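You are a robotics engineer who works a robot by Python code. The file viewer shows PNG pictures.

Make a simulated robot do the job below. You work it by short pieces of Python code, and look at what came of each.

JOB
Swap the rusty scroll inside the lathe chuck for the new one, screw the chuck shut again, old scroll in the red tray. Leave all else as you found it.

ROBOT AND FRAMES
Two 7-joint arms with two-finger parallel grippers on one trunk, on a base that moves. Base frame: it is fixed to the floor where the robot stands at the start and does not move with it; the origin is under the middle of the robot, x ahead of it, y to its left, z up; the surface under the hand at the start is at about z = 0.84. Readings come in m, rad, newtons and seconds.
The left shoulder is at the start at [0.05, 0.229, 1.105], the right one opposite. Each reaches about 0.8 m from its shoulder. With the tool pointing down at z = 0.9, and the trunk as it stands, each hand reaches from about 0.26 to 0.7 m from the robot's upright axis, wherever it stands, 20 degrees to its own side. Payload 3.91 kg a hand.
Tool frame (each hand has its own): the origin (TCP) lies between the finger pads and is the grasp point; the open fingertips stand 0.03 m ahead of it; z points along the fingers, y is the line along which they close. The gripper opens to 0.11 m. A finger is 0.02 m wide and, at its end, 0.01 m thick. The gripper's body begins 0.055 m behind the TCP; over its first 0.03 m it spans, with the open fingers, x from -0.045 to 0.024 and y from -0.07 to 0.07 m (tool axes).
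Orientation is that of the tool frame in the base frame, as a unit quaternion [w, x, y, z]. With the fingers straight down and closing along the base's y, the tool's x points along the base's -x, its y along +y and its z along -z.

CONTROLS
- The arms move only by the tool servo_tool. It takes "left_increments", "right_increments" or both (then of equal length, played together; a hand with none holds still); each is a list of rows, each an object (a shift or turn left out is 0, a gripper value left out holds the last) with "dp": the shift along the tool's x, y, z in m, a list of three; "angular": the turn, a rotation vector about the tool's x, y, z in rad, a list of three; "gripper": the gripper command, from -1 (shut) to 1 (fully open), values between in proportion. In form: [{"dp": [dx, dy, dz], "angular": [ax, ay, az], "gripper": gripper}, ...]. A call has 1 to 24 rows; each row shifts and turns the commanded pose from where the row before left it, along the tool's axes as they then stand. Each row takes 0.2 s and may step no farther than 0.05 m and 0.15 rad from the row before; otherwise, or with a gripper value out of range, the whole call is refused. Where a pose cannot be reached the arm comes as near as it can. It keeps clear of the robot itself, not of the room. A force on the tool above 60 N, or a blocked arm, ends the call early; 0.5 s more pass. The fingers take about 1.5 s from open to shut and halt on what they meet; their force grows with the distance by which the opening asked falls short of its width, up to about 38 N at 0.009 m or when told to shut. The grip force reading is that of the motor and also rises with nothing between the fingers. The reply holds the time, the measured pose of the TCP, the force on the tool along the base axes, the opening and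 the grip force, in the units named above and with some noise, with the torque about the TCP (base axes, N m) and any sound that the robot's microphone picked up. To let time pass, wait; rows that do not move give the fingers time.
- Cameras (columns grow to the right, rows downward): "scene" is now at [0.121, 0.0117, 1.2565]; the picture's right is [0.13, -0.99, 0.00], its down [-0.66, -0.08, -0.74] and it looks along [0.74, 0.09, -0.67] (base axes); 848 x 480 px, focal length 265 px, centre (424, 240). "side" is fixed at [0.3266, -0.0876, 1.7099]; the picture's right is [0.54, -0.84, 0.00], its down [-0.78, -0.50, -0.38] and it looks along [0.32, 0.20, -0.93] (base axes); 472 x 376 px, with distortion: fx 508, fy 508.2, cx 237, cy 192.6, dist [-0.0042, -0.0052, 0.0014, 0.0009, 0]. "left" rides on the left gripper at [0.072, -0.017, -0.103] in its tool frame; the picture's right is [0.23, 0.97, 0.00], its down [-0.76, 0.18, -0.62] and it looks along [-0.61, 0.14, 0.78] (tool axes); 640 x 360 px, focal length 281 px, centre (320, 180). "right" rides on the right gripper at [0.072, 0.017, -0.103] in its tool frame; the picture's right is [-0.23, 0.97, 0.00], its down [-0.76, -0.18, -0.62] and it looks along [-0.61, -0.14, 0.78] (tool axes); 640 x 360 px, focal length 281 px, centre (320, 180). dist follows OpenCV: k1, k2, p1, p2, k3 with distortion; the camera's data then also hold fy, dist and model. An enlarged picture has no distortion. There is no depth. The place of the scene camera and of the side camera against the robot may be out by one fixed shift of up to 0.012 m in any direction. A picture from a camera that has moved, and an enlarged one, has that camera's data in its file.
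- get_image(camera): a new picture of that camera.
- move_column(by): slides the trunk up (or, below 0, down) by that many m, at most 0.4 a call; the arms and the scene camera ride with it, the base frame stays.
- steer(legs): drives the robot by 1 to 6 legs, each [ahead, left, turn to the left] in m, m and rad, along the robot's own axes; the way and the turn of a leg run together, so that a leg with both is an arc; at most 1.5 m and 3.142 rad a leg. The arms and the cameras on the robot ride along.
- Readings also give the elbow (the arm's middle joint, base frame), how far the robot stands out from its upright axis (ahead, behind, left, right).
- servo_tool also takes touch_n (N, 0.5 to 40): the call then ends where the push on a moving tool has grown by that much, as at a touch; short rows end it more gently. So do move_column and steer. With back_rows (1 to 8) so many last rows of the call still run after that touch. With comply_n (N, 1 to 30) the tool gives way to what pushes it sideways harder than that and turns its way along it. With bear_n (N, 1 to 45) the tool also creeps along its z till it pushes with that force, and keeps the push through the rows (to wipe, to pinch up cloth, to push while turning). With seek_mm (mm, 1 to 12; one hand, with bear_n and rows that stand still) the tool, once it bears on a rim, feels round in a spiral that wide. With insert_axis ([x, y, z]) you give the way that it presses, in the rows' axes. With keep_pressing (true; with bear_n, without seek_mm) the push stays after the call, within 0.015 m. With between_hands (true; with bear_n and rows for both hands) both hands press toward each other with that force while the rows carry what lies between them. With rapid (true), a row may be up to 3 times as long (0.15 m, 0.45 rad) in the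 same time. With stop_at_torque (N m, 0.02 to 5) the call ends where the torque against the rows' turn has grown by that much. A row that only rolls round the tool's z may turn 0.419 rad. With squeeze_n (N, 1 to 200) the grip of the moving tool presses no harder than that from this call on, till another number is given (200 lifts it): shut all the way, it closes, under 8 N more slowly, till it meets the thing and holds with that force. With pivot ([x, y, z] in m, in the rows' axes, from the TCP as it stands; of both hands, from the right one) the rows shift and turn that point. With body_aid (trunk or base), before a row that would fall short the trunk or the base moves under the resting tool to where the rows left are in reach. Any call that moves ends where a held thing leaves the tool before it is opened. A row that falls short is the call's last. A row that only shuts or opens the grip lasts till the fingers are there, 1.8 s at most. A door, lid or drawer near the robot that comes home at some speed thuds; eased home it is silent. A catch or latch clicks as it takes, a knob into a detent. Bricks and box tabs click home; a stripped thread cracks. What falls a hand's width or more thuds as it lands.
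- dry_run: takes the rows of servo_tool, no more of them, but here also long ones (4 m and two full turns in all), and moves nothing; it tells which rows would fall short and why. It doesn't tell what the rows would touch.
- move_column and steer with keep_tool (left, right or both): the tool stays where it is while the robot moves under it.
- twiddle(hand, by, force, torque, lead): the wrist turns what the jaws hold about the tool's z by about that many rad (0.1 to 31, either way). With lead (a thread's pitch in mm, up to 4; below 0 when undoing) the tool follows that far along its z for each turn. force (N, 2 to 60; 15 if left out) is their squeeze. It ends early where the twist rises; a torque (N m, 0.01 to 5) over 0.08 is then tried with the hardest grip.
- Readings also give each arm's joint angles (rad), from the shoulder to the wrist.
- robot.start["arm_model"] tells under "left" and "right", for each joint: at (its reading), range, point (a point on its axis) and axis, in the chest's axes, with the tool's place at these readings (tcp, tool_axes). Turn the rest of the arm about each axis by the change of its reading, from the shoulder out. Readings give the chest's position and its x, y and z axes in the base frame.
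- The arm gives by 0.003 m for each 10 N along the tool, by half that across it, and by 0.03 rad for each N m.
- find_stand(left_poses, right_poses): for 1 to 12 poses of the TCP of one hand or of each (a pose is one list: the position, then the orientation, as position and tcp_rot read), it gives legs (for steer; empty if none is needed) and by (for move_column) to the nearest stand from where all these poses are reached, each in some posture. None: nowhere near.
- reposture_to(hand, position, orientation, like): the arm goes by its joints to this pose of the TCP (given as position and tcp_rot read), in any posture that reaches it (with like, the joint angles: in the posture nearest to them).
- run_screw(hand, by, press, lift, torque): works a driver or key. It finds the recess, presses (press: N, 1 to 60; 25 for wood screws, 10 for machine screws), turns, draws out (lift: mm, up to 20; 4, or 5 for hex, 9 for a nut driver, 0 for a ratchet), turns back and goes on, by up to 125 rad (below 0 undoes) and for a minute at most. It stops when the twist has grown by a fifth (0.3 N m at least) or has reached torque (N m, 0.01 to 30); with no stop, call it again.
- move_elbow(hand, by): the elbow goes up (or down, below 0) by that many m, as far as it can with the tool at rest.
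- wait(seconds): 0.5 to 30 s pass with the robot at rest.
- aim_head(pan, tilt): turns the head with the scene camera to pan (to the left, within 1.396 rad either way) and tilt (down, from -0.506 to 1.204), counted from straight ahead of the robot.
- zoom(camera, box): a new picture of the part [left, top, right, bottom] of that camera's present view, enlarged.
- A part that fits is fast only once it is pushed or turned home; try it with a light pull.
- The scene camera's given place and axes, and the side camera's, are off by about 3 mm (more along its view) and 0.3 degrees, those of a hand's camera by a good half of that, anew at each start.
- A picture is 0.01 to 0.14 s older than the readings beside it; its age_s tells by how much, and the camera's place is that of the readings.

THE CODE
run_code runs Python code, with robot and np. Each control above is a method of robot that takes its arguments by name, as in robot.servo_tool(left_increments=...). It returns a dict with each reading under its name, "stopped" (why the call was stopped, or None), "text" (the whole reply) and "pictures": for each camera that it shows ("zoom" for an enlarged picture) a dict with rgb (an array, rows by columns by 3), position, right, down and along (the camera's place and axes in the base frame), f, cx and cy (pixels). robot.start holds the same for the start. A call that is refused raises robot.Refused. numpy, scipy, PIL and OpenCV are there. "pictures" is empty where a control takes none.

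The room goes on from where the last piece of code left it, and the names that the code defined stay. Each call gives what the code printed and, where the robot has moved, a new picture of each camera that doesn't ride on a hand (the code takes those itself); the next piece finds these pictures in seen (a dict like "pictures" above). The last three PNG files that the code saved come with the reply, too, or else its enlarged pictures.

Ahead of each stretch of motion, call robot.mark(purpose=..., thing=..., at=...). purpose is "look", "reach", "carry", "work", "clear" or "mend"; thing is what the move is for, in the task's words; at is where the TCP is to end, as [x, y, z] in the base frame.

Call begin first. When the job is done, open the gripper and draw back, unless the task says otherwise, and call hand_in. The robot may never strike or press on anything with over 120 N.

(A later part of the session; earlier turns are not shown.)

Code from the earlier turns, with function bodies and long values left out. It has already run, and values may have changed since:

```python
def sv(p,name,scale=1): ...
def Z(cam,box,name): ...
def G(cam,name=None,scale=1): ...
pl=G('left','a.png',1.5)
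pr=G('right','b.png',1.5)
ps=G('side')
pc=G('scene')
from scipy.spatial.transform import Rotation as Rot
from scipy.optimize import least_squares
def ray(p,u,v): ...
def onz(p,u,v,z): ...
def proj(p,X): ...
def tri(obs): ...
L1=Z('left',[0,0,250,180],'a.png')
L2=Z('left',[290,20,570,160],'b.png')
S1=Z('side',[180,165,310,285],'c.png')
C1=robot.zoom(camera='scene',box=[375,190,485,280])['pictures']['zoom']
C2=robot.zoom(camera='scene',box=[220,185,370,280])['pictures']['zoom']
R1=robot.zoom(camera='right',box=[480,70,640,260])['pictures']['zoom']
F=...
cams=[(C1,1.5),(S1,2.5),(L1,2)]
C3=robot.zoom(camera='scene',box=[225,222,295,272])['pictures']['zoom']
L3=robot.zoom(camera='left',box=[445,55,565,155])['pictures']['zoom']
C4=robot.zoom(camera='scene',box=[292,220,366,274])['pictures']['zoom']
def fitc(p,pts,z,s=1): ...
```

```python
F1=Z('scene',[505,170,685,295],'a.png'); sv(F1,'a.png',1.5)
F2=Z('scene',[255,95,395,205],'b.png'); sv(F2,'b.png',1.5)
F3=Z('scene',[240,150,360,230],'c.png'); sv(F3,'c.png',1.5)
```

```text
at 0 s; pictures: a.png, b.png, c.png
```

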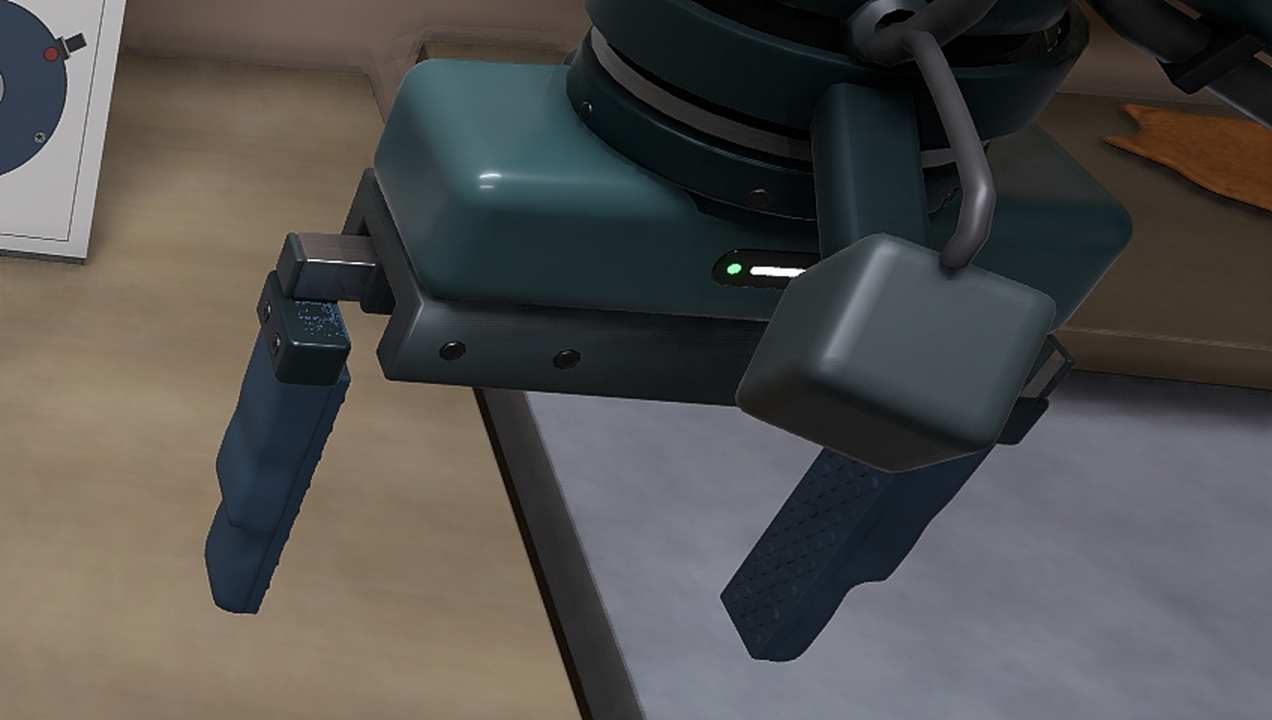

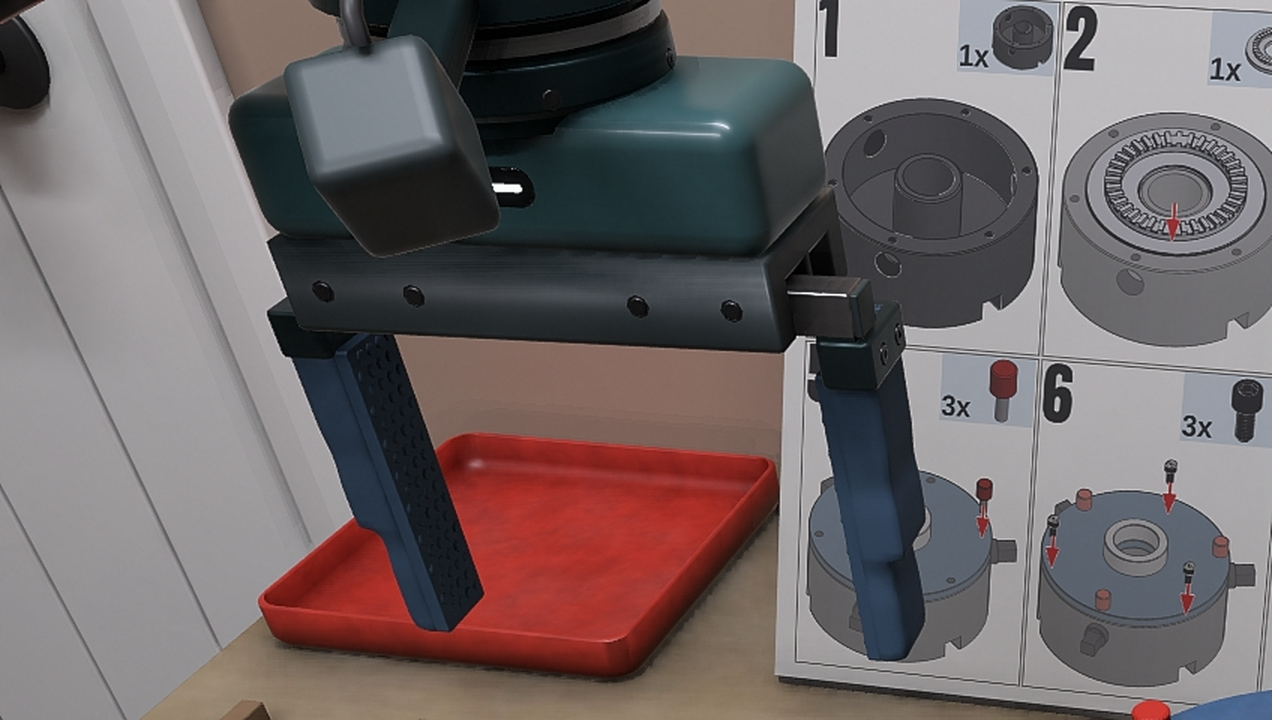

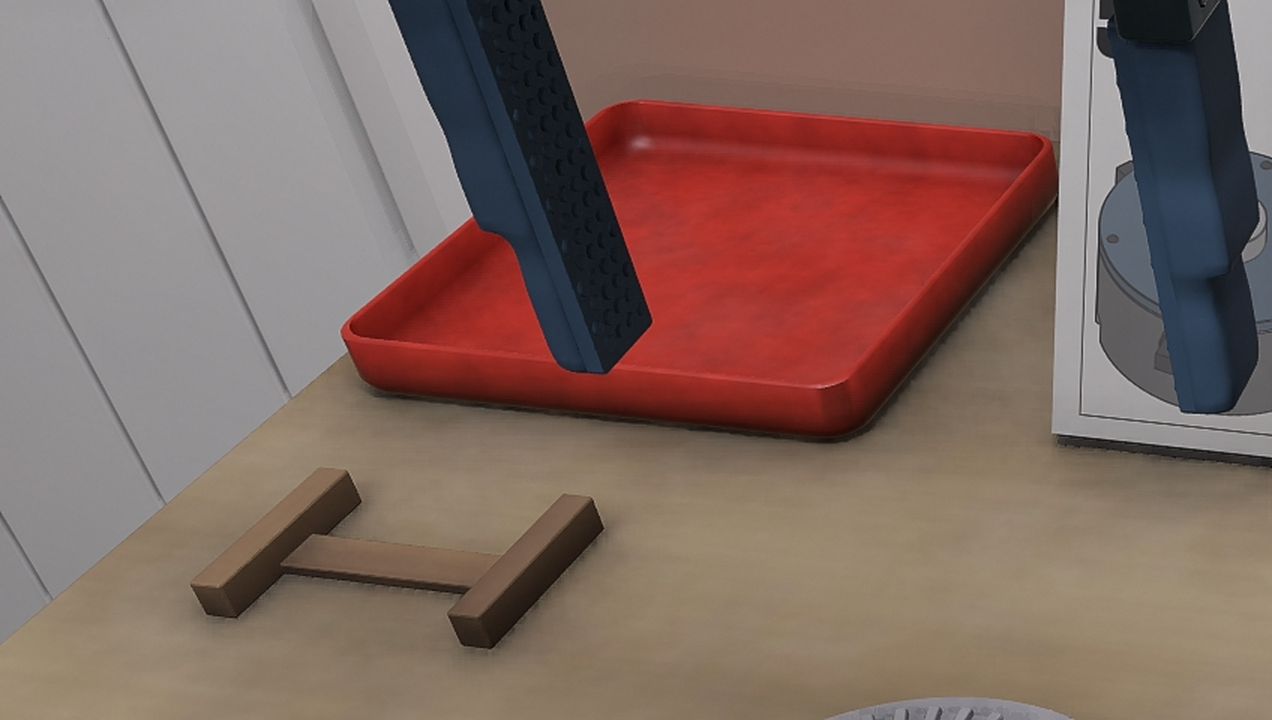

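```python
st=robot.start
def pose(r,h): 
    q=r[h+'_tcp_rot']; return np.array(r[h+'_position']),Rot.from_quat([q[1],q[2],q[3],q[0]]).as_matrix()
def onplane(p,u,v,P0,n):
    o,d=ray(p,u,v); return o+d*((P0-o)@n)/(d@n)
P,R=pose(st,'left')
for uv in [(450,630),(420,627),(408,610),(385,540),(360,527),(335,462),(292,358),(355,355)]:
    X=onplane(F2,uv[0]/1.5,uv[1]/1.5,P+R[:,0]*0.01,R[:,0]); print(uv,R.T@(X-P)*1000)
for h,p,s in (('left',F2,1.5),('right',F1,1.5),('left',pl,1.5),('right',pr,1.5)):
    P,R=pose(st,h)
    print(h,[np.round(proj(p,P+R@np.array([sx*0.01,sy*0.055,0.03]))[0]*s,0) for sy in (1,-1) for sx in (1,-1)])
print(onz(F3,345/1.5,325/1.5,0.858),onz(F3,855/1.5,388/1.5,0.858),onz(F3,1052/1.5,133/1.5,0.858),onz(F3,615/1.5,98/1.5,0.858),onz(F3,855/1.5,440/1.5,0.84))
a=Z('left',[370,110,530,260],'a.png'); sv(a,'a.png',2)
b=Z('right',[390,70,550,200],'b.png'); sv(b,'b.png',2)
c=Z('right',[100,120,260,260],'c.png'); sv(c,'c.png',2)
FL1,FR1,FR2=a,b,c
```

```text
(450, 630) [10.     60.1322 29.0497]
(420, 627) [10.     68.3203 28.7666]
(408, 610) [10.     69.8495 23.7947]
(385, 540) [10.     68.6787  3.5483]
(360, 527) [10.     74.1217  0.2983]
(335, 462) [ 10.      73.9194 -17.2171]
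(292, 358) [ 10.      74.3819 -43.3133]
(355, 355) [ 10.      58.1266 -44.8823]
left [array([470., 634.]), array([505., 595.]), array([878., 663.]), array([901., 622.])]
right [array([260., 620.]), array([246., 559.]), array([743., 666.]), array([710., 601.])]
left [array([636., 210.]), array([613., 254.]), array([323., 144.]), array([323., 197.])]
right [array([640., 148.]), array([640., 200.]), array([331., 214.]), array([354., 256.])]
[0.7329 0.5466 0.858 ] [0.7176 0.3685 0.858 ] [0.8915 0.3669 0.858 ] [0.8983 0.5382 0.858 ] [0.7155 0.3723 0.84  ]
at 0 s; pictures: a.png, b.png, c.png
```

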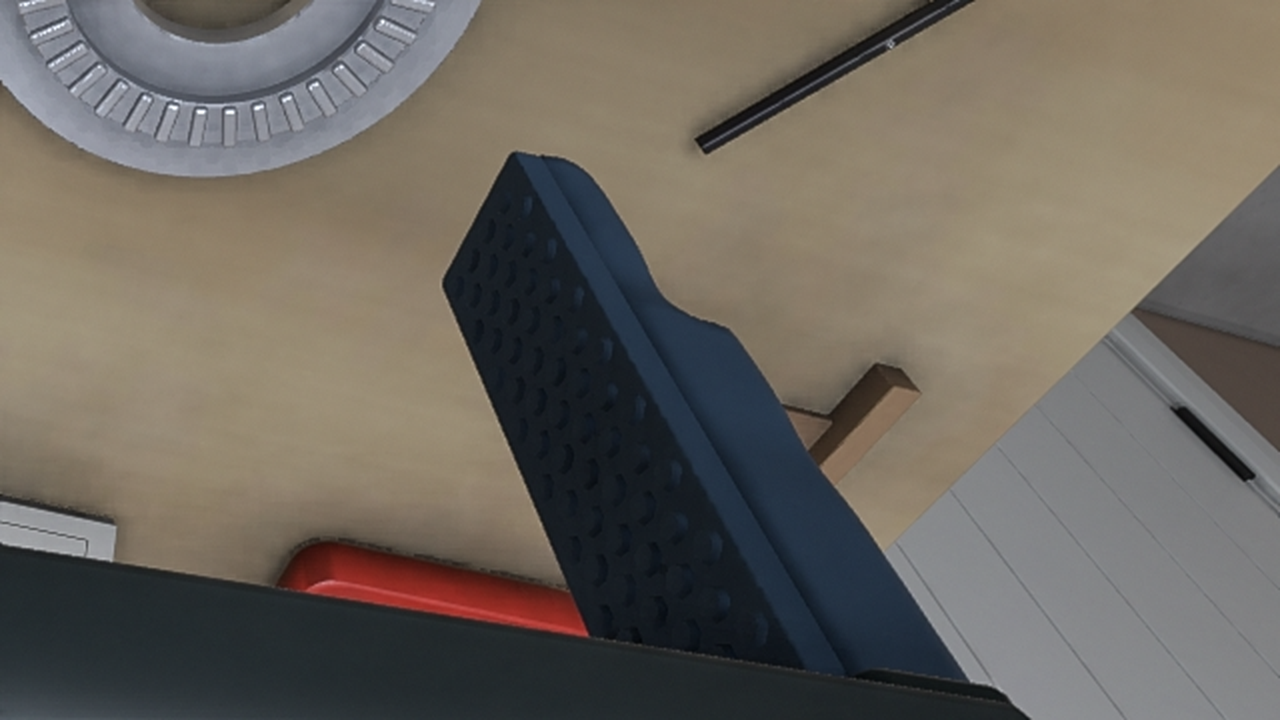

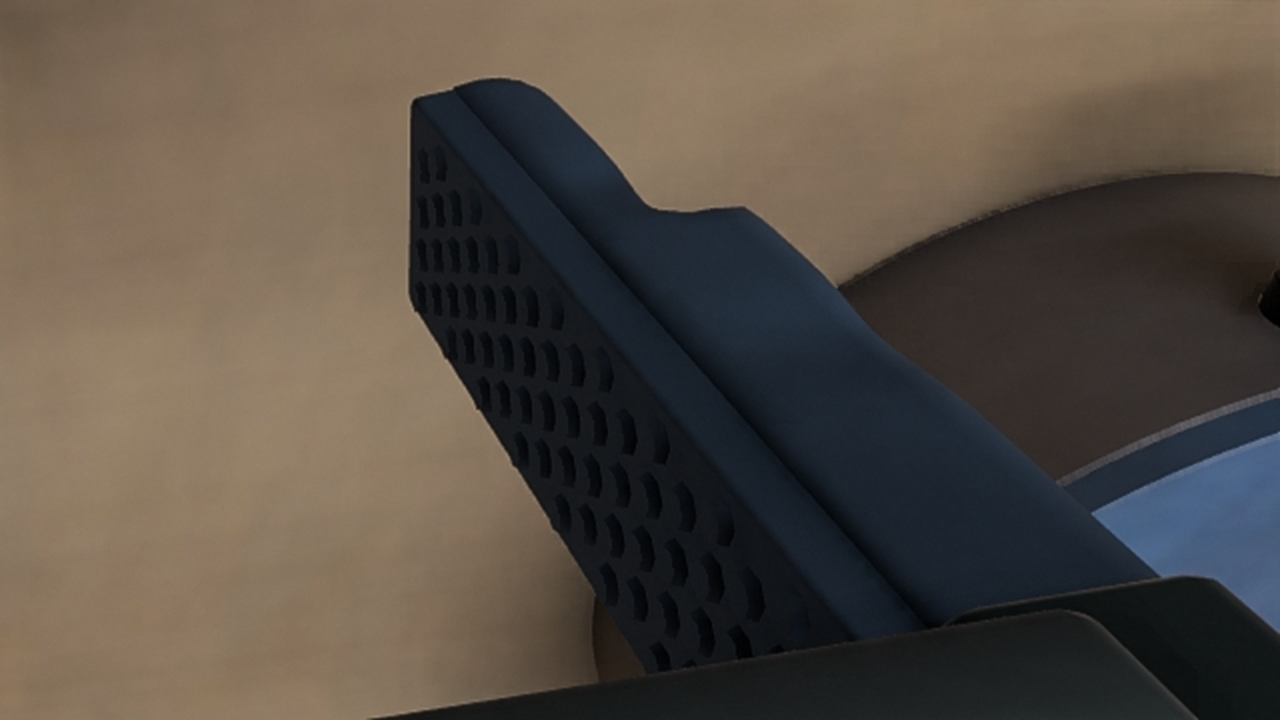

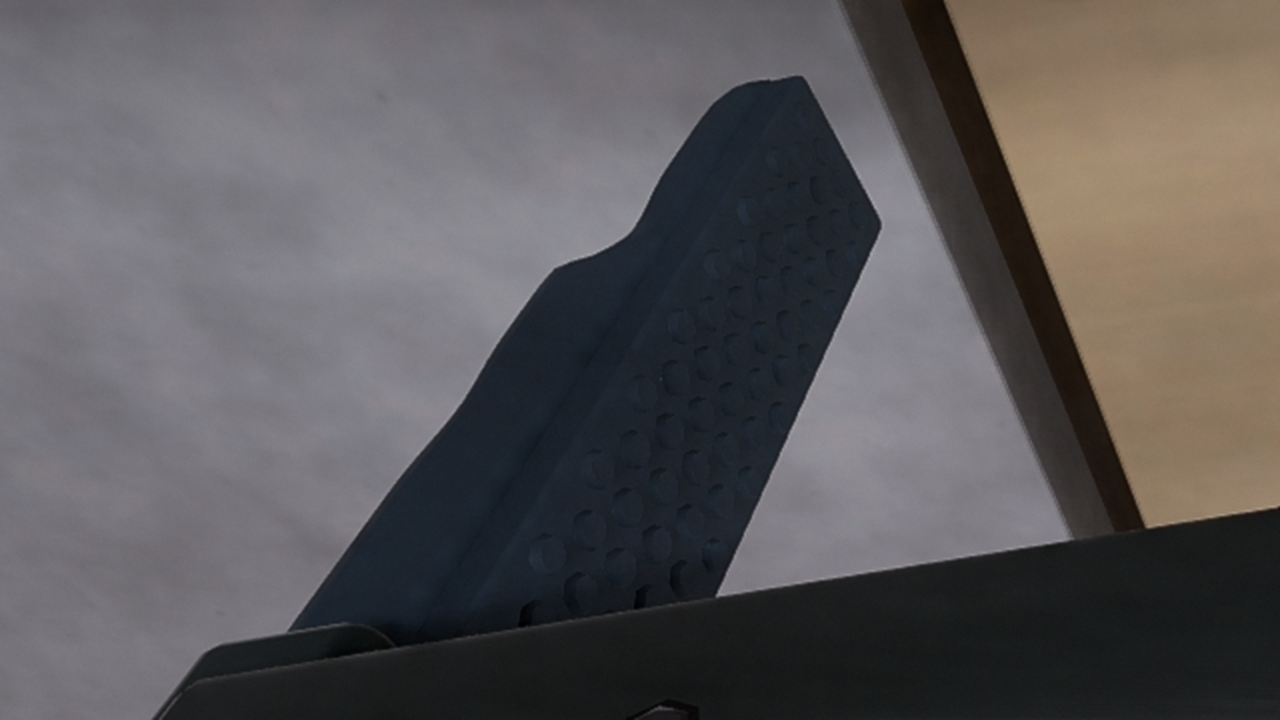

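```python
r=robot.get_image(camera='left'); print(r.keys()); print(r['text'])
FL2=Z('left',[170,70,270,160],'a.png'); sv(FL2,'a.png',2)
for i in range(4):
    r=robot.get_image(camera='right'); print(r['pictures']['right']['position'],r['pictures']['right']['along'])
def calib(h,obs):
    P,R=pose(st,h)
    def f(x):
        e=[]
        for p,uv,X in obs:
            q=dict(p); q['position']=p['position']+R@x[:3]
            e+=list((proj(q,P+R@np.array(X))[0]-np.array(uv)/2)/p['f']*150)
        return e
    s=least_squares(f,np.zeros(3)); p=obs[0][0]
    print(h,'shift',s.x*1000,'res mm',np.round(s.fun,2),'cam in tool',R.T@(p['position']-P)+s.x)
calib('right',[(FR1,(412,99),(0.01,.055,.03)),(FR1,(409,303),(-0.01,.055,.03)),(FR2,(803,74),(0.01,-.055,.03)),(FR2,(882,226),(-0.01,-.055,.03))])
```

```text
dict_keys(['stopped', 'text', 'taken', 'pictures'])
taken
[ 0.31   -0.1425  1.1047] [ 0.6076 -0.1416 -0.7815]
[ 0.31   -0.1425  1.1047] [ 0.6076 -0.1416 -0.7815]
[ 0.31   -0.1425  1.1047] [ 0.6076 -0.1416 -0.7815]
[ 0.31   -0.1425  1.1047] [ 0.6076 -0.1416 -0.7815]
right shift [-7.685   0.4378  4.2528] res mm [-0.15 -0.45 -0.02  0.07 -0.16 -0.01  0.38  0.48] cam in tool [ 0.068   0.0166 -0.0992]
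at 0 s; pictures: a.png
```

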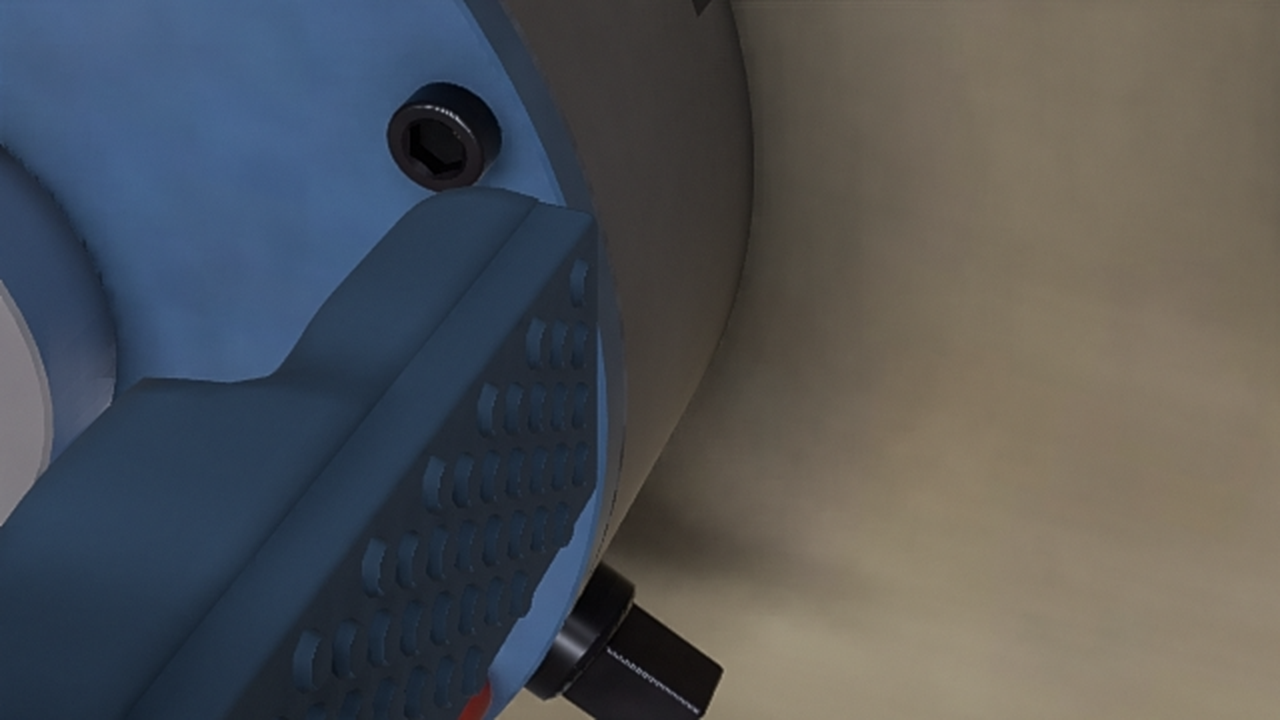

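```python
calib('left',[(FL1,(516,152),(0.01,.055,.03)),(FL1,(442,284),(-0.01,.055,.03)),(FL2,(597,212),(0.01,-.055,.03)),(FL2,(598,484),(-0.01,-.055,.03))])
for h,p in (('left',pl),('right',pr)):
    P,R=pose(st,h); print(h,R.T@(p['position']-P),R.T@p['right'],R.T@p['down'],R.T@p['along'])
sv(R1,'a.png',2)
print({k:v for k,v in R1.items() if k!='rgb'})
```

```text
left shift [0.039  0.0507 0.3127] res mm [-0.01 -0.63 -0.05  0.2   0.05 -0.25  0.    0.71] cam in tool [ 0.0731 -0.0179 -0.1017]
left [ 0.0731 -0.0179 -0.102 ] [ 0.2267  0.974  -0.0031] [-0.7614  0.1753 -0.6242] [-0.6074  0.1439  0.7813]
right [ 0.0757  0.0162 -0.1035] [-0.227   0.9739  0.0001] [-0.7611 -0.1773 -0.6239] [-0.6076 -0.1416  0.7815]
{'position': array([ 0.31  , -0.1425,  1.1047]), 'right': array([ 0.227 ,  0.9739, -0.0001]), 'down': array([ 0.7611, -0.1773,  0.6239]), 'along': array([ 0.6076, -0.1416, -0.7815]), 'f': 532.4, 'cx': 33.7, 'cy': 208.4, 'age_s': 0.026}
at 0 s; pictures: a.png
```

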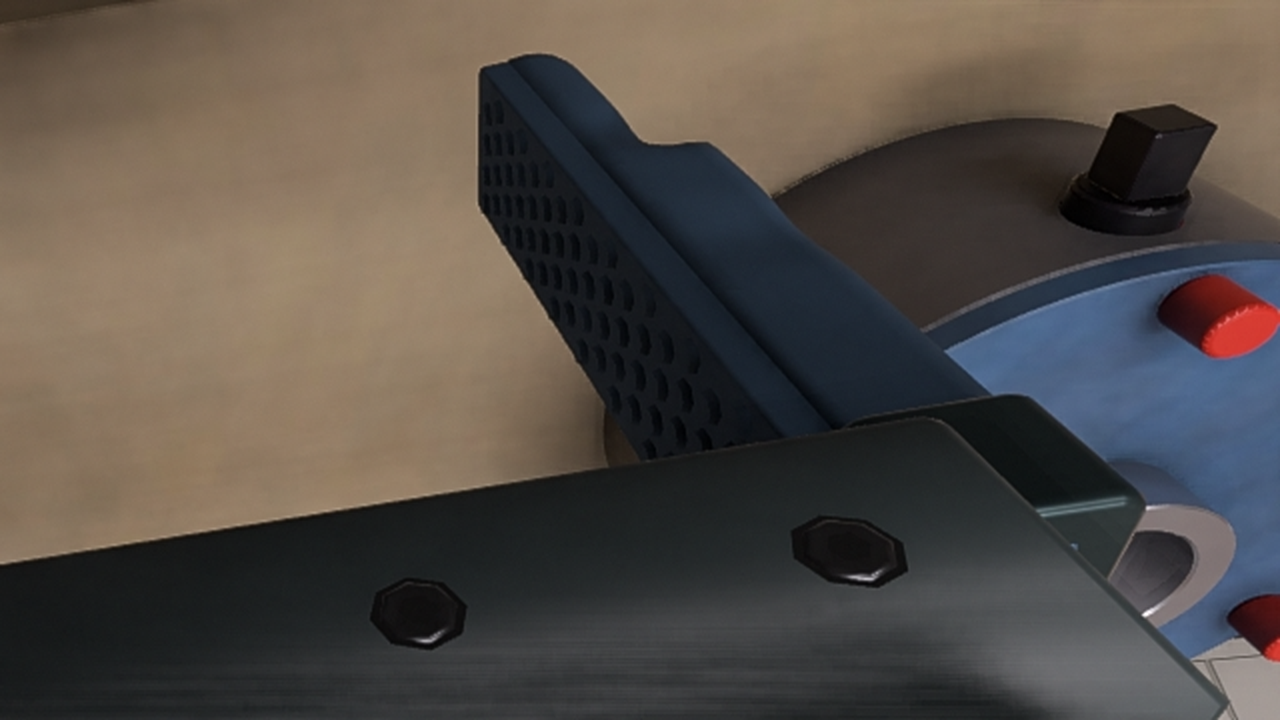

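```python
CAMT={'left':np.array([0.0731,-0.0179,-0.1018]),'right':np.array([0.068,0.0166,-0.0992])}
CAMSH={'left':np.array([0,0,0.0002]),'right':np.array([-0.0077,0.0004,0.0043])}
CAMAX={}
for h,p in (('left',pl),('right',pr)):
    P,R=pose(st,h); CAMAX[h]=R.T@np.c_[p['right'],p['down'],p['along']]
def fix(p,h):
    if p.get('fixed'): return p
    q=dict(p); Rt=np.c_[p['right'],p['down'],p['along']]@np.linalg.inv(CAMAX[h])
    q['position']=p['position']+Rt@CAMSH[h]; q['fixed']=True; q['Rt']=Rt; q['Pt']=q['position']-Rt@CAMT[h]; return q
R1f=fix(R1,'right')
print(proj(R1,[0.485,0.0601,0.9273])*2,proj(R1f,[0.485,0.0601,0.9273])*2)
print(tri([(R1f,1240/2,326/2),(L1,392/2,68/2)]),tri([(R1f,1240/2,326/2),(L1,392/2,68/2),(S1,338/2.5,699/2.5)]))
# pinion A end face
print('pinionA end',tri([(R1f,1167/2,121/2),(C1,557/1.5,593/1.5),(S1,262/2.5,857/2.5)]))
for a,b in [((1120,111),(581,612)),((1173,104),(532,608)),((1217,124),(531,573)),((1163,137),(583,577))]:
    print(tri([(R1f,a[0]/2,a[1]/2),(C1,b[0]/1.5,b[1]/1.5)]))
# key's hex & table plane from left+scene
print(st['text'])
```

```text
[[1234.4802  350.7874]] [[1268.276   332.3761]]
(array([0.4856, 0.0578, 0.924 ]), [0.3, 0.3]) (array([0.4857, 0.059 , 0.9243]), [1.0, 0.9, 1.5])
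pinionA end (array([0.4573, 0.0616, 0.8881]), [0.9, 0.5, 0.8])
(array([0.4574, 0.0563, 0.8821]), [0.3, 0.3])
(array([0.4593, 0.0684, 0.8802]), [0.1, 0.1])
(array([0.4592, 0.0683, 0.8916]), [0.5, 0.5])
(array([0.4577, 0.0558, 0.8942]), [0.1, 0.1])
t: 0.0
left_position: [0.492, 0.2171, 1.0443]
left_tcp_rot: [0.0, 0.0, 1.0, -0.001]
left_wrist_force: [-0.5, 0.5, 0.3]
left_moment: [0.0, 0.0, 0.03]
left_finger_gap: 0.11
left_grasp_force: 0.1
left_joint angles: [1.648, 0.719, -1.271, 1.567, -1.511, 1.922, -2.274]
left_elbow: [0.2958, 0.4183, 1.1321]
right_position: [0.3857, -0.1587, 1.0012]
right_tcp_rot: [0.0, 0.0, 1.0, 0.0]
right_wrist_force: [-1.1, -0.3, 0.3]
right_moment: [-0.01, -0.02, -0.01]
right_finger_gap: 0.1101
right_grasp_force: 0.2
right_joint angles: [1.36, 0.7, -1.021, 2.042, -1.531, 2.011, -1.834]
right_elbow: [0.2958, -0.4164, 1.062]
trunk travel left (down, up): [-0.325, 0.178]
robot x, y, heading: [0.0022, -0.0003, -0.001]
stands out: [0.54, 0.295, 0.489, 0.485]
chest position: [0.0004, 0.0001, 1.1052]
chest axes: [[1.0, 0.0, 0.0], [0.0, 1.0, 0.0], [0.0, 0.0, 1.0]]
head pan, tilt: [0.127, 0.735]
at 0 s; pictures: none, as the robot has not moved
```

```python
T1=Z('scene',[170,240,640,480],'a.png'); sv(T1,'a.png',1.5)
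T2=Z('side',[0,190,330,376],'b.png'); sv(T2,'b.png',2.5)
print('sheet top right',tri([(pc,520,87),(ps,472,78)]),'bottom right',tri([(pc,500,214),(ps,362,222)]),'bottom left',tri([(pc,347,198),(ps,178,101)]))
print('leg floor',onz(pc,311,395,0),onz(pc,300,390,0))
AM=st['arm_model']
def fk(h,q):
    m=AM[h]; T=np.eye(4); ax=[];pt=[]
    for i in range(7):
        a=np.array(m['axis'][i]);a=a/np.linalg.norm(a);p=np.array(m['point'][i])
        ax.append(T[:3,:3]@a); pt.append(T[:3,:3]@p+T[:3,3])
        Ri=Rot.from_rotvec(a*(q[i]-m['at'][i])).as_matrix(); Ti=np.eye(4);Ti[:3,:3]=Ri;Ti[:3,3]=p-Ri@p
        T=T@Ti
    return T[:3,:3]@np.array(m['tcp'])+T[:3,3],T[:3,:3]@np.array(m['tool_axes']).T,np.array(ax),np.array(pt)
def ik(h,P,R,q0,chest=(0,0,1.105,0),it=150,w=0.15):
    Rc=Rot.from_rotvec([0,0,chest[3]]).as_matrix(); P=Rc.T@(np.array(P)-np.array(chest[:3])); R=Rc.T@R
    rg=np.array(AM[h]['range']); q0=np.array(q0,float)
    def f(q):
        p,r,_,_=fk(h,q); return np.r_[(p-P)*100,Rot.from_matrix(r@R.T).as_rotvec()*20,(q-q0)*0.01]
    s=least_squares(f,np.clip(q0,rg[:,0]+.031,rg[:,1]-.031),bounds=(rg[:,0]+.03,rg[:,1]-.03),max_nfev=60)
    return s.x,np.linalg.norm(s.fun[:3])/100,np.linalg.norm(s.fun[3:6])/20
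def Rd(psi): return Rot.from_euler('z',psi,degrees=True).as_matrix()@np.diag([-1.,1,-1])
def quat(R): q=Rot.from_matrix(R).as_quat(); return [float(q[3]),float(q[0]),float(q[1]),float(q[2])]
for q4 in (0.035,0.2,0.4,0.6,0.8):
    q=np.array(AM['left']['at']);q[3]=q4;_,_,_,pt=fk('left',q);print(q4,np.linalg.norm(pt[5]-pt[1]))
print(robot.find_stand(left_poses=[[0.765,0.44,0.885]+quat(Rd(90))]))
print(robot.find_stand(left_poses=[[0.625,-0.075,0.912]+quat(Rd(120))],right_poses=[[0.63,0.053,1.0]+quat(Rd(0))]))
```

```text
sheet top right (array([ 0.8667, -0.1336,  1.1014]), [6.7, 6.7]) bottom right (array([ 0.6963, -0.1152,  0.8461]), [1.7, 1.7]) bottom left (array([0.7265, 0.3093, 0.8411]), [0.1, 0.1])
leg floor [0.4549 0.5436 0.    ] [0.4676 0.5998 0.    ]
0.035 0.6105300703277969
0.2 0.6108720702906999
0.4 0.6057190221316812
0.6 0.5945155390198321
0.8 0.5773736616260617
{'stopped': None, 'text': 'legs: [[0.075, 0.225, 0.0], [0.0, 0.0, -1.047]]\nby: 0.0', 'legs': [[0.075, 0.225, 0.0], [0.0, 0.0, -1.047]], 'by': 0.0, 'pictures': {}}
{'stopped': None, 'text': 'legs: None\nby: None', 'legs': None, 'by': None, 'pictures': {}}
at 0 s; pictures: scene, side, a.png, b.png
```

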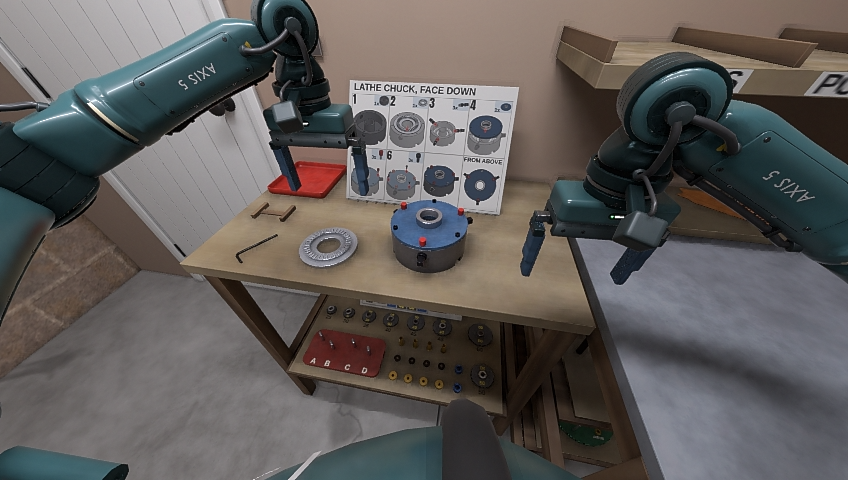

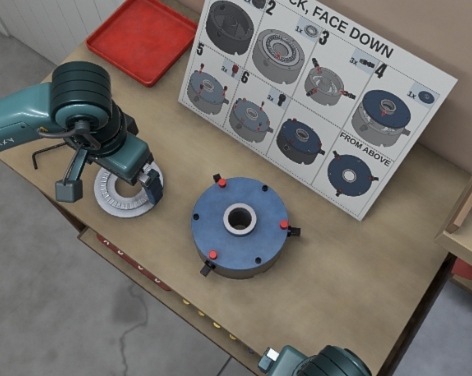

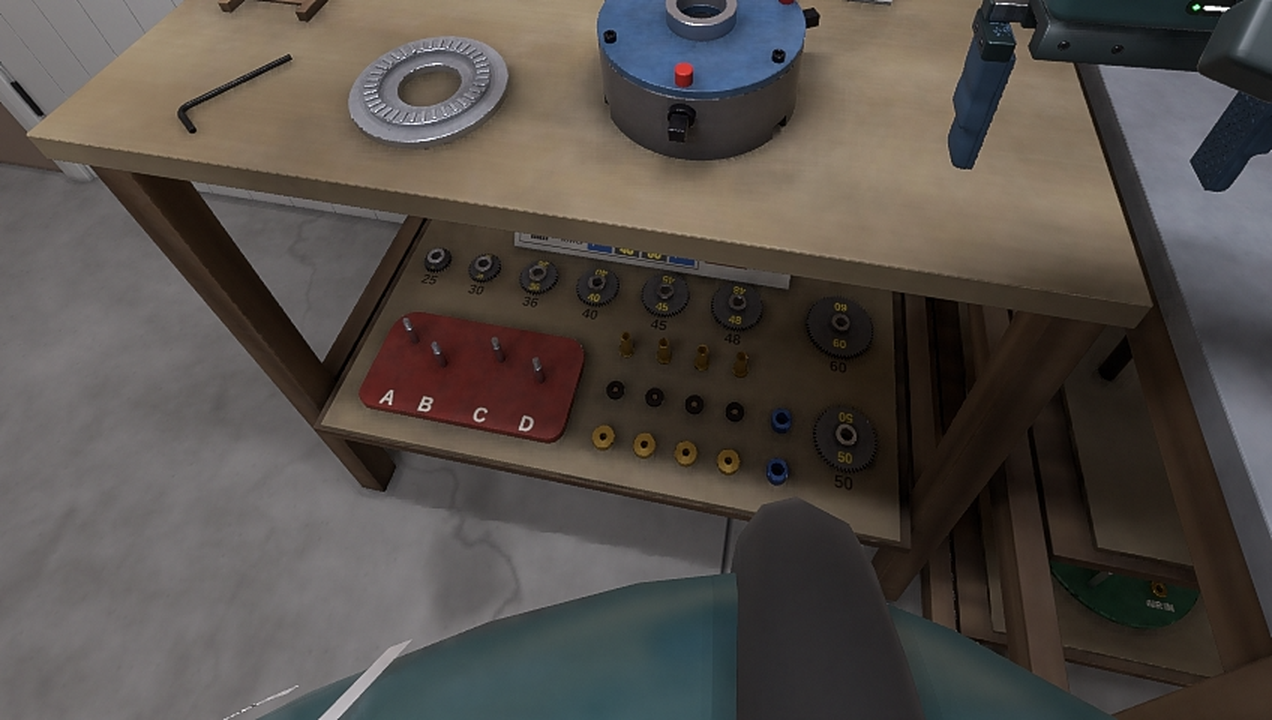

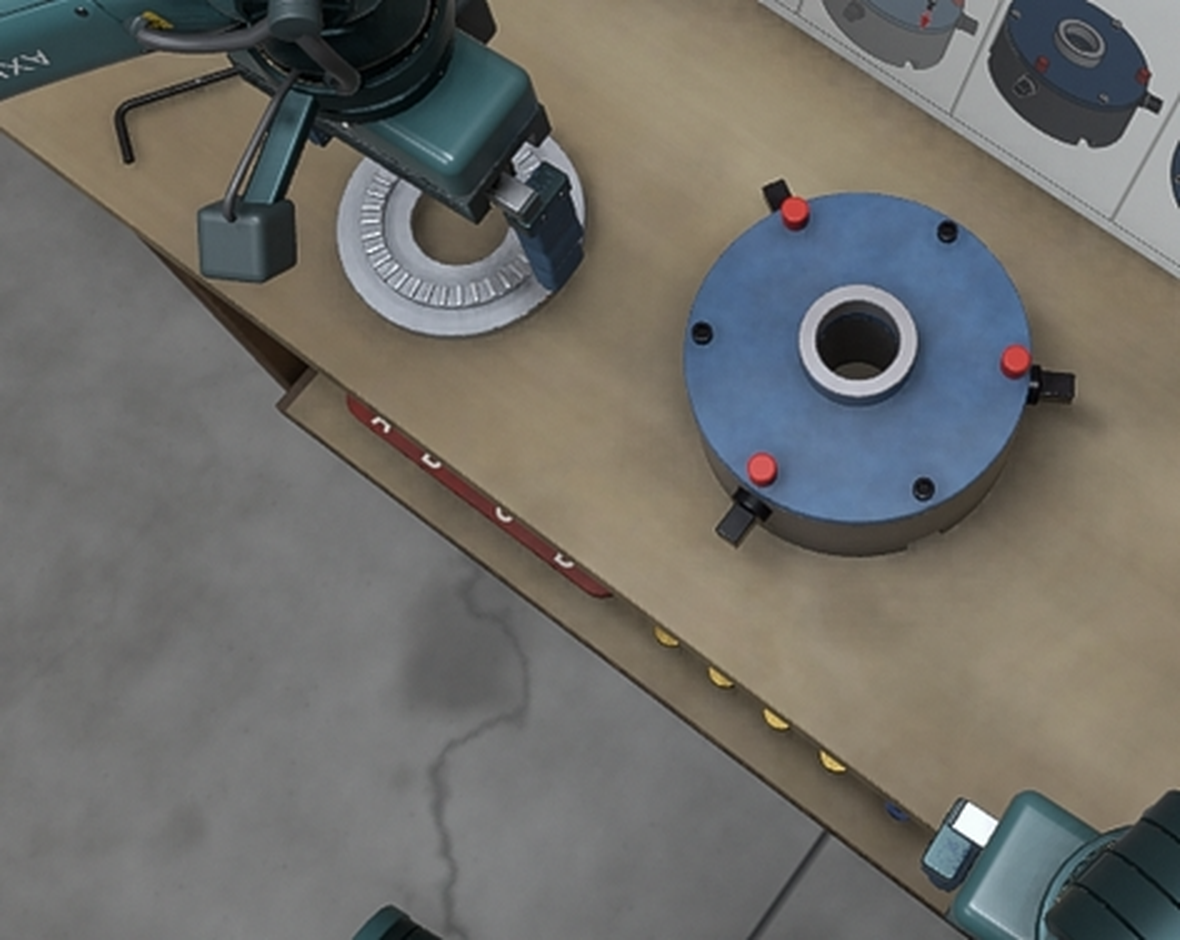

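```python
print('shelf corner',tri([(T1,315/1.5,428/1.5),(T2,277/2.5,407/2.5)]))
X,_=tri([(T1,315/1.5,428/1.5),(T2,277/2.5,407/2.5)])
print('shelf right',onz(T1,910/1.5,547/1.5,X[2]))
for z in (0,0.15,0.3):
    print(z,'side bottom',[np.round(onz(ps,u,375,z)[:2],3) for u in (0,100,150,200,250)])
    print(z,'scene',[np.round(onz(pc,u,v,z)[:2],3) for u,v in ((440,425),(380,436),(330,450),(260,478),(500,432),(570,475))])
print('gray table',[np.round(onz(pc,u,v,0.8)[:2],3) for u,v in ((572,240),(650,478))])
for yaw in (0,45,90,-90):
  print(yaw,robot.find_stand(left_poses=[[0.625,-0.075,0.912]+quat(Rd(yaw))])['text'])
for x in (0.64,0.68,0.72,0.76,0.8):
  print(x,robot.find_stand(left_poses=[[x,0.15,0.92]+quat(Rd(0))],right_poses=[[x,-0.15,0.92]+quat(Rd(0))])['text'])
```

```text
shelf corner (array([0.445 , 0.5528, 0.2634]), [0.2, 0.2])
shelf right [ 0.4061 -0.219   0.2634]
0 side bottom [array([-0.02 ,  0.585]), array([0.152, 0.317]), array([0.238, 0.184]), array([0.324, 0.05 ]), array([ 0.41 , -0.083])]
0 scene [array([ 0.417, -0.015]), array([0.351, 0.214]), array([0.285, 0.39 ]), array([0.178, 0.606]), array([ 0.424, -0.25 ]), array([ 0.326, -0.488])]
0.15 side bottom [array([0.01 , 0.526]), array([0.167, 0.282]), array([0.246, 0.16 ]), array([0.324, 0.038]), array([ 0.402, -0.083])]
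0.15 scene [array([ 0.382, -0.012]), array([0.324, 0.19 ]), array([0.266, 0.345]), array([0.171, 0.535]), array([ 0.388, -0.219]), array([ 0.301, -0.428])]
0.3 side bottom [array([0.04 , 0.467]), array([0.183, 0.246]), array([0.254, 0.136]), array([0.324, 0.026]), array([ 0.395, -0.084])]
0.3 scene [array([ 0.346, -0.009]), array([0.296, 0.165]), array([0.246, 0.3  ]), array([0.165, 0.464]), array([ 0.351, -0.188]), array([ 0.277, -0.368])]
gray table [array([ 0.671, -0.302]), array([ 0.205, -0.271])]
0 legs: [[0.0, 0.0, -1.047]]
by: 0.0
45 legs: [[0.0, 0.0, -1.047]]
by: 0.0
90 legs: [[0.0, 0.0, -1.047]]
by: 0.0
-90 legs: [[0.0, 0.0, -1.047]]
by: 0.0
0.64 legs: [[0.075, 0.075, 0.0]]
by: 0.0
0.68 legs: [[0.075, 0.075, 0.0]]
by: 0.0
0.72 legs: None
by: None
0.76 legs: None
by: None
0.8 legs: None
by: None
at 0 s; pictures: scene, side
```

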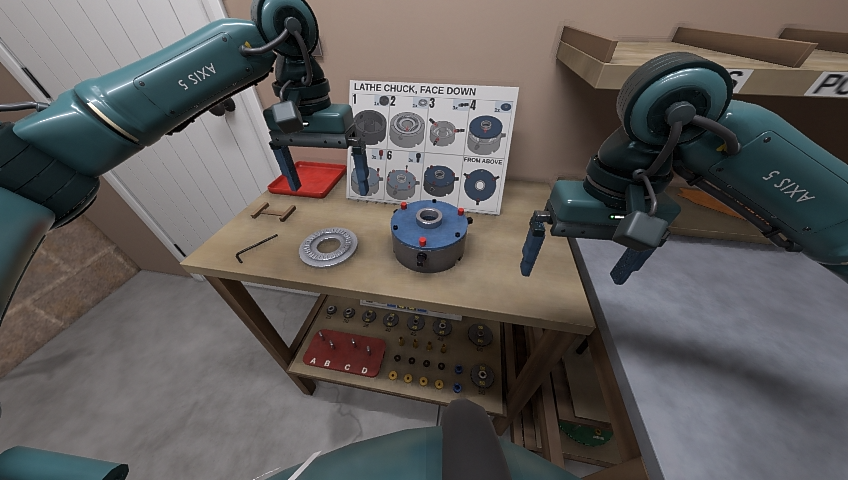

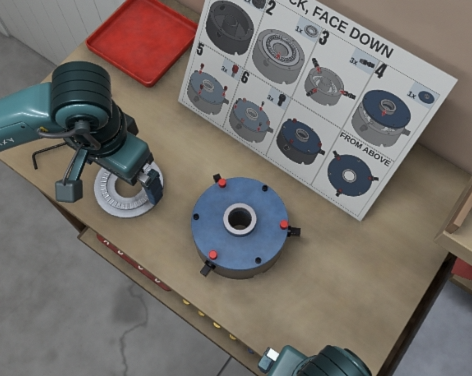

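```python
print('shelf unit corner',tri([(pc,602,66),(ps,437,236)]))
qL0=np.array(AM['left']['at']);qR0=np.array(AM['right']['at'])
def show(tag,h,P,R,q0,ch):
    q,ep,er=ik(h,P,R,q0,ch); _,_,_,pt=fk(h,q); el=Rot.from_rotvec([0,0,ch[3]]).apply(pt[3])+np.array(ch[:3])
    print(tag,np.round(q,2),'err %.1fmm %.2f'%(ep*1000,er),'elbow',np.round(el,2)); return q
for ch in [(0,0,1.105,0),(0.10,0.108,1.16,-0.26)]:
    print(ch)
    for psi,q7 in ((-37,-2.9),(143,0)):
        q0=qL0.copy();q0[6]=q7
        show('key %d'%psi,'left',[0.538,0.425,0.871],Rd(psi),q0,ch)
ch=(0.10,0.108,1.16,-0.26)
for nm,P,psis in [('pinA',[0.467,0.061,0.912],(0,180)),('pinAout',[0.42,0.064,0.912],(0,180)),('pinB',[0.60,-0.025,0.912],(-63,117)),('pinBout',[0.622,-0.068,0.912],(-63,117)),('pinC',[0.607,0.132,0.912],(57,237)),('tray',[0.765,0.44,0.885],(-90,90)),('hub',[0.557,0.056,0.945],(0,90,180))]:
    for psi in psis:
        q0=qL0.copy();q0[6]=np.clip(-2.27+np.radians(psi),-2.9,2.9)
        show(nm+' %d'%psi,'left',P,Rd(psi),q0,ch)
for nm,P in [('s1',[0.524,0.12,1.0]),('s2',[0.5175,-0.004,1.0]),('s3',[0.63,0.052,1.0])]:
    show(nm,'right',P,Rd(0),qR0,ch)
```

```text
shelf unit corner (array([ 0.5787, -0.1782,  1.19  ]), [1.7, 1.7])
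(0, 0, 1.105, 0)
key -37 [ 2.02  0.92 -2.43  1.57 -1.57  1.04 -2.97] err 31.7mm 0.34 elbow [0.24 0.47 1.18]
key 143 [ 1.35  0.96 -1.35  1.19 -1.7   1.56 -0.43] err 0.0mm 0.00 elbow [0.24 0.47 1.07]
(0.1, 0.108, 1.16, -0.26)
key -37 [ 2.17  1.49 -2.54  2.02 -1.72  1.22 -2.97] err 2.9mm 0.03 elbow [0.32 0.6  1.17]
key 143 [ 1.28  1.53 -1.61  2.01 -1.72  1.28  0.11] err 0.0mm 0.00 elbow [0.32 0.61 1.15]
pinA 0 [ 1.31  0.45 -1.48  1.98 -1.8   1.64 -1.38] err 0.0mm 0.00 elbow [0.51 0.36 1.09]
pinA 180 [ 1.3   0.45 -1.47  1.98 -1.81  1.65  1.76] err 0.0mm 0.00 elbow [0.51 0.36 1.08]
pinAout 0 [ 1.28  0.43 -1.5   2.11 -1.82  1.67 -1.22] err 0.0mm 0.00 elbow [0.5  0.35 1.08]
pinAout 180 [ 1.27  0.43 -1.48  2.11 -1.83  1.68  1.92] err 0.0mm 0.00 elbow [0.5  0.35 1.07]
pinB -63 [ 1.4   0.14 -1.5   1.21 -1.74  1.55 -2.91] err 0.0mm 0.00 elbow [0.51 0.26 1.11]
pinB 117 [ 1.44  0.14 -1.56  1.21 -1.69  1.52  0.23] err 0.0mm 0.00 elbow [0.51 0.26 1.12]
pinBout -63 [ 1.51 -0.03 -1.69  0.95 -1.57  1.43 -2.97] err 4.5mm 0.03 elbow [0.5  0.21 1.14]
pinBout 117 [ 1.43 -0.05 -1.51  0.88 -1.72  1.53  0.09] err 0.0mm 0.00 elbow [0.49 0.2  1.12]
pinC 57 [ 1.33  0.63 -1.43  1.65 -1.76  1.59 -0.89] err 0.0mm 0.00 elbow [0.5  0.41 1.1 ]
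pinC 237 [ 1.32  0.63 -1.41  1.65 -1.77  1.59  2.25] err 0.0mm 0.00 elbow [0.5  0.41 1.1 ]
tray -90 [ 1.85  0.99 -2.54  1.59 -2.31  0.65 -2.97] err 58.6mm 0.72 elbow [0.44 0.52 1.19]
tray 90 [ 1.33  0.86 -1.4   0.8  -1.68  1.46 -1.38] err 0.0mm 0.00 elbow [0.47 0.48 1.11]
hub 0 [ 1.42  0.44 -1.46  1.68 -1.7   1.63 -1.65] err 0.0mm 0.00 elbow [0.51 0.35 1.12]
hub 90 [ 1.45  0.44 -1.49  1.68 -1.68  1.61 -0.08] err 0.0mm 0.00 elbow [0.51 0.35 1.13]
hub 180 [ 1.46  0.44 -1.51  1.68 -1.66  1.59  1.49] err 0.0mm 0.00 elbow [0.51 0.35 1.13]
s1 [ 1.57 -0.11 -1.47  1.36 -1.6   1.67 -1.93] err 0.0mm 0.00 elbow [ 0.4  -0.15  1.16]
s2 [ 1.41  0.23 -1.28  1.64 -1.72  1.83 -2.04] err 0.0mm 0.00 elbow [ 0.37 -0.25  1.12]
s3 [ 1.56 -0.15 -1.43  0.87 -1.67  1.67 -2.38] err 0.0mm 0.00 elbow [ 0.4  -0.14  1.16]
at 0 s; pictures: none, as the robot has not moved
```

```python
LAST={'r':st}
def upd(r):
    if 'left_position' in r: LAST['r']=r
    return r
def cur(h): return pose(LAST['r'],h)
def yaw(R): return np.degrees(np.arctan2(-R[1,0],-R[0,0]))
def rep(r,hs=('left','right')):
    print('t',r['t'],'stopped',r['stopped'])
    for h in hs:
        P,R=pose(r,h)
        print(' ',h,P,'yaw %.1f'%yaw(R),'z',R[:,2],'F',r[h+'_wrist_force'],'M',r[h+'_moment'],'gap',r[h+'_finger_gap'],'gf',r[h+'_grasp_force'],'q',np.round(r[h+'_joint angles'],2))
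robot.mark(purpose='reach',thing='lathe chuck (stand that reaches chuck, key and tray)',at=[0.63,0.19,1.10])
r=upd(robot.steer(legs=[[0.085,0.12,-0.26]])); print(r['text'])
r=upd(robot.move_column(by=0.06)); print(r['text'])
```

```text
t: 1.8
left_position: [0.6322, 0.194, 1.0435]
left_tcp_rot: [0.0, 0.13, 0.992, 0.0]
left_wrist_force: [0.4, 0.1, 0.0]
left_moment: [-0.04, -0.03, -0.02]
left_finger_gap: 0.11
left_grasp_force: 0.1
left_joint angles: [1.648, 0.719, -1.271, 1.567, -1.51, 1.922, -2.274]
left_elbow: [0.4961, 0.4399, 1.13]
right_position: [0.4331, -0.1429, 1.0018]
right_tcp_rot: [0.0, 0.129, 0.992, 0.0]
right_wrist_force: [-0.4, -0.7, -0.2]
right_moment: [-0.01, 0.0, -0.01]
right_finger_gap: 0.1101
right_grasp_force: 0.0
right_joint angles: [1.36, 0.7, -1.021, 2.042, -1.531, 2.011, -1.834]
right_elbow: [0.2785, -0.3683, 1.0616]
trunk travel left (down, up): [-0.325, 0.178]
robot x, y, heading: [0.1059, 0.1085, -0.261]
stands out: [0.539, 0.295, 0.489, 0.486]
chest position: [0.1005, 0.1103, 1.1053]
chest axes: [[0.9666, -0.2563, 0.0004], [0.2563, 0.9666, 0.0004], [-0.0005, -0.0003, 1.0]]
head pan, tilt: [0.127, 0.735]
t: 3.1
left_position: [0.6344, 0.1953, 1.1037]
left_tcp_rot: [0.0, 0.129, 0.992, 0.0]
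left_wrist_force: [-0.6, -0.4, 0.5]
left_moment: [0.0, -0.01, 0.0]
left_finger_gap: 0.11
left_grasp_force: 0.1
left_joint angles: [1.656, 0.719, -1.276, 1.566, -1.506, 1.922, -2.274]
left_elbow: [0.4949, 0.44, 1.1879]
right_position: [0.4333, -0.1431, 1.061]
right_tcp_rot: [0.0, 0.129, 0.992, 0.0]
right_wrist_force: [0.4, 0.3, 0.3]
right_moment: [-0.02, -0.03, 0.01]
right_finger_gap: 0.1101
right_grasp_force: 0.0
right_joint angles: [1.37, 0.702, -1.028, 2.04, -1.522, 2.007, -1.834]
right_elbow: [0.2792, -0.3684, 1.1231]
trunk travel left (down, up): [-0.385, 0.118]
robot x, y, heading: [0.1062, 0.1088, -0.261]
stands out: [0.54, 0.295, 0.489, 0.486]
chest position: [0.1021, 0.1103, 1.162]
chest axes: [[0.9665, -0.2565, -0.0002], [0.2565, 0.9665, 0.0], [0.0002, 0.0, 1.0]]
head pan, tilt: [0.127, 0.735]
at 3 s; pictures: scene, side
```

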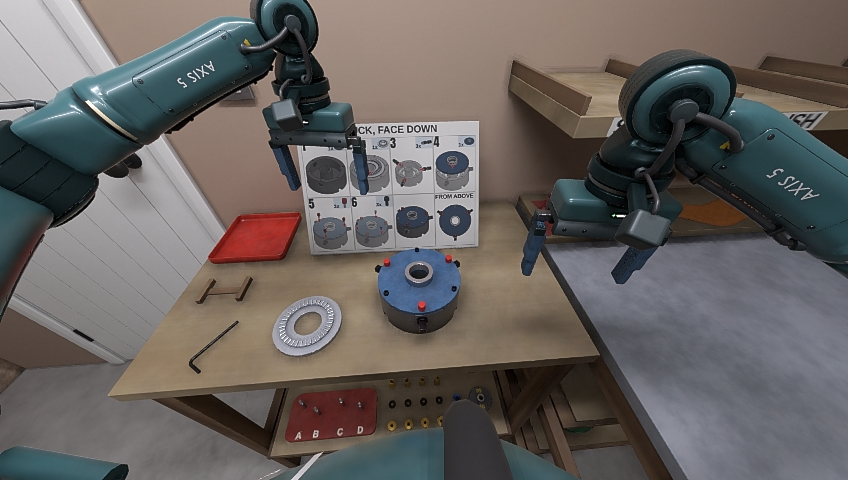

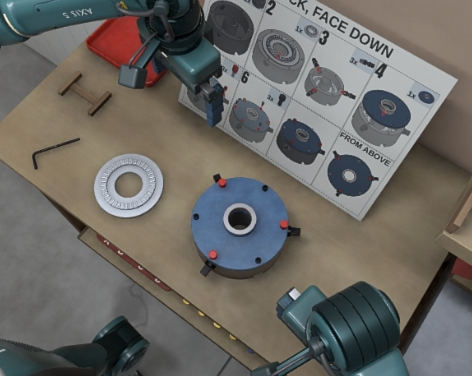

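```python
def ZZ(cam,box,name=None,scale=1):
    p=robot.zoom(camera=cam,box=[int(round(b)) for b in box])['pictures']['zoom']
    if cam in('left','right'): p=fix(p,cam)
    p=dict(p); p['s']=scale; p['cam']=cam
    if name: sv(p,name,scale)
    return p
def GG(cam,name=None,scale=1):
    p=G(cam,name,scale)
    if cam in('left','right'): p=fix(p,cam)
    p=dict(p); p['s']=scale; p['cam']=cam
    return p
SZ={'left':(640,360),'right':(640,360),'scene':(848,480),'side':(472,376)}
def ZA(cam,X,half,name=None,scale=1):
    "zoom about world point X, half = half height in source px"
    p=GG(cam); u,v=proj(p,X)[0]; W,H=SZ[cam]; hw=half*W/H
    u=np.clip(u,hw,W-hw); v=np.clip(v,half,H-half)
    return ZZ(cam,[u-hw,v-half,u+hw,v+half],name,scale)
def O(p,u,v): return (p,u/p['s'],v/p['s'])
K1=ZA('scene',[0.51,0.44,0.842],40,'a.png',1.5)
K2=ZA('side',[0.51,0.44,0.842],32,'b.png',2)
pr2=GG('right','c.png',1.5)
```

```text
at 3 s; pictures: a.png, b.png, c.png
```

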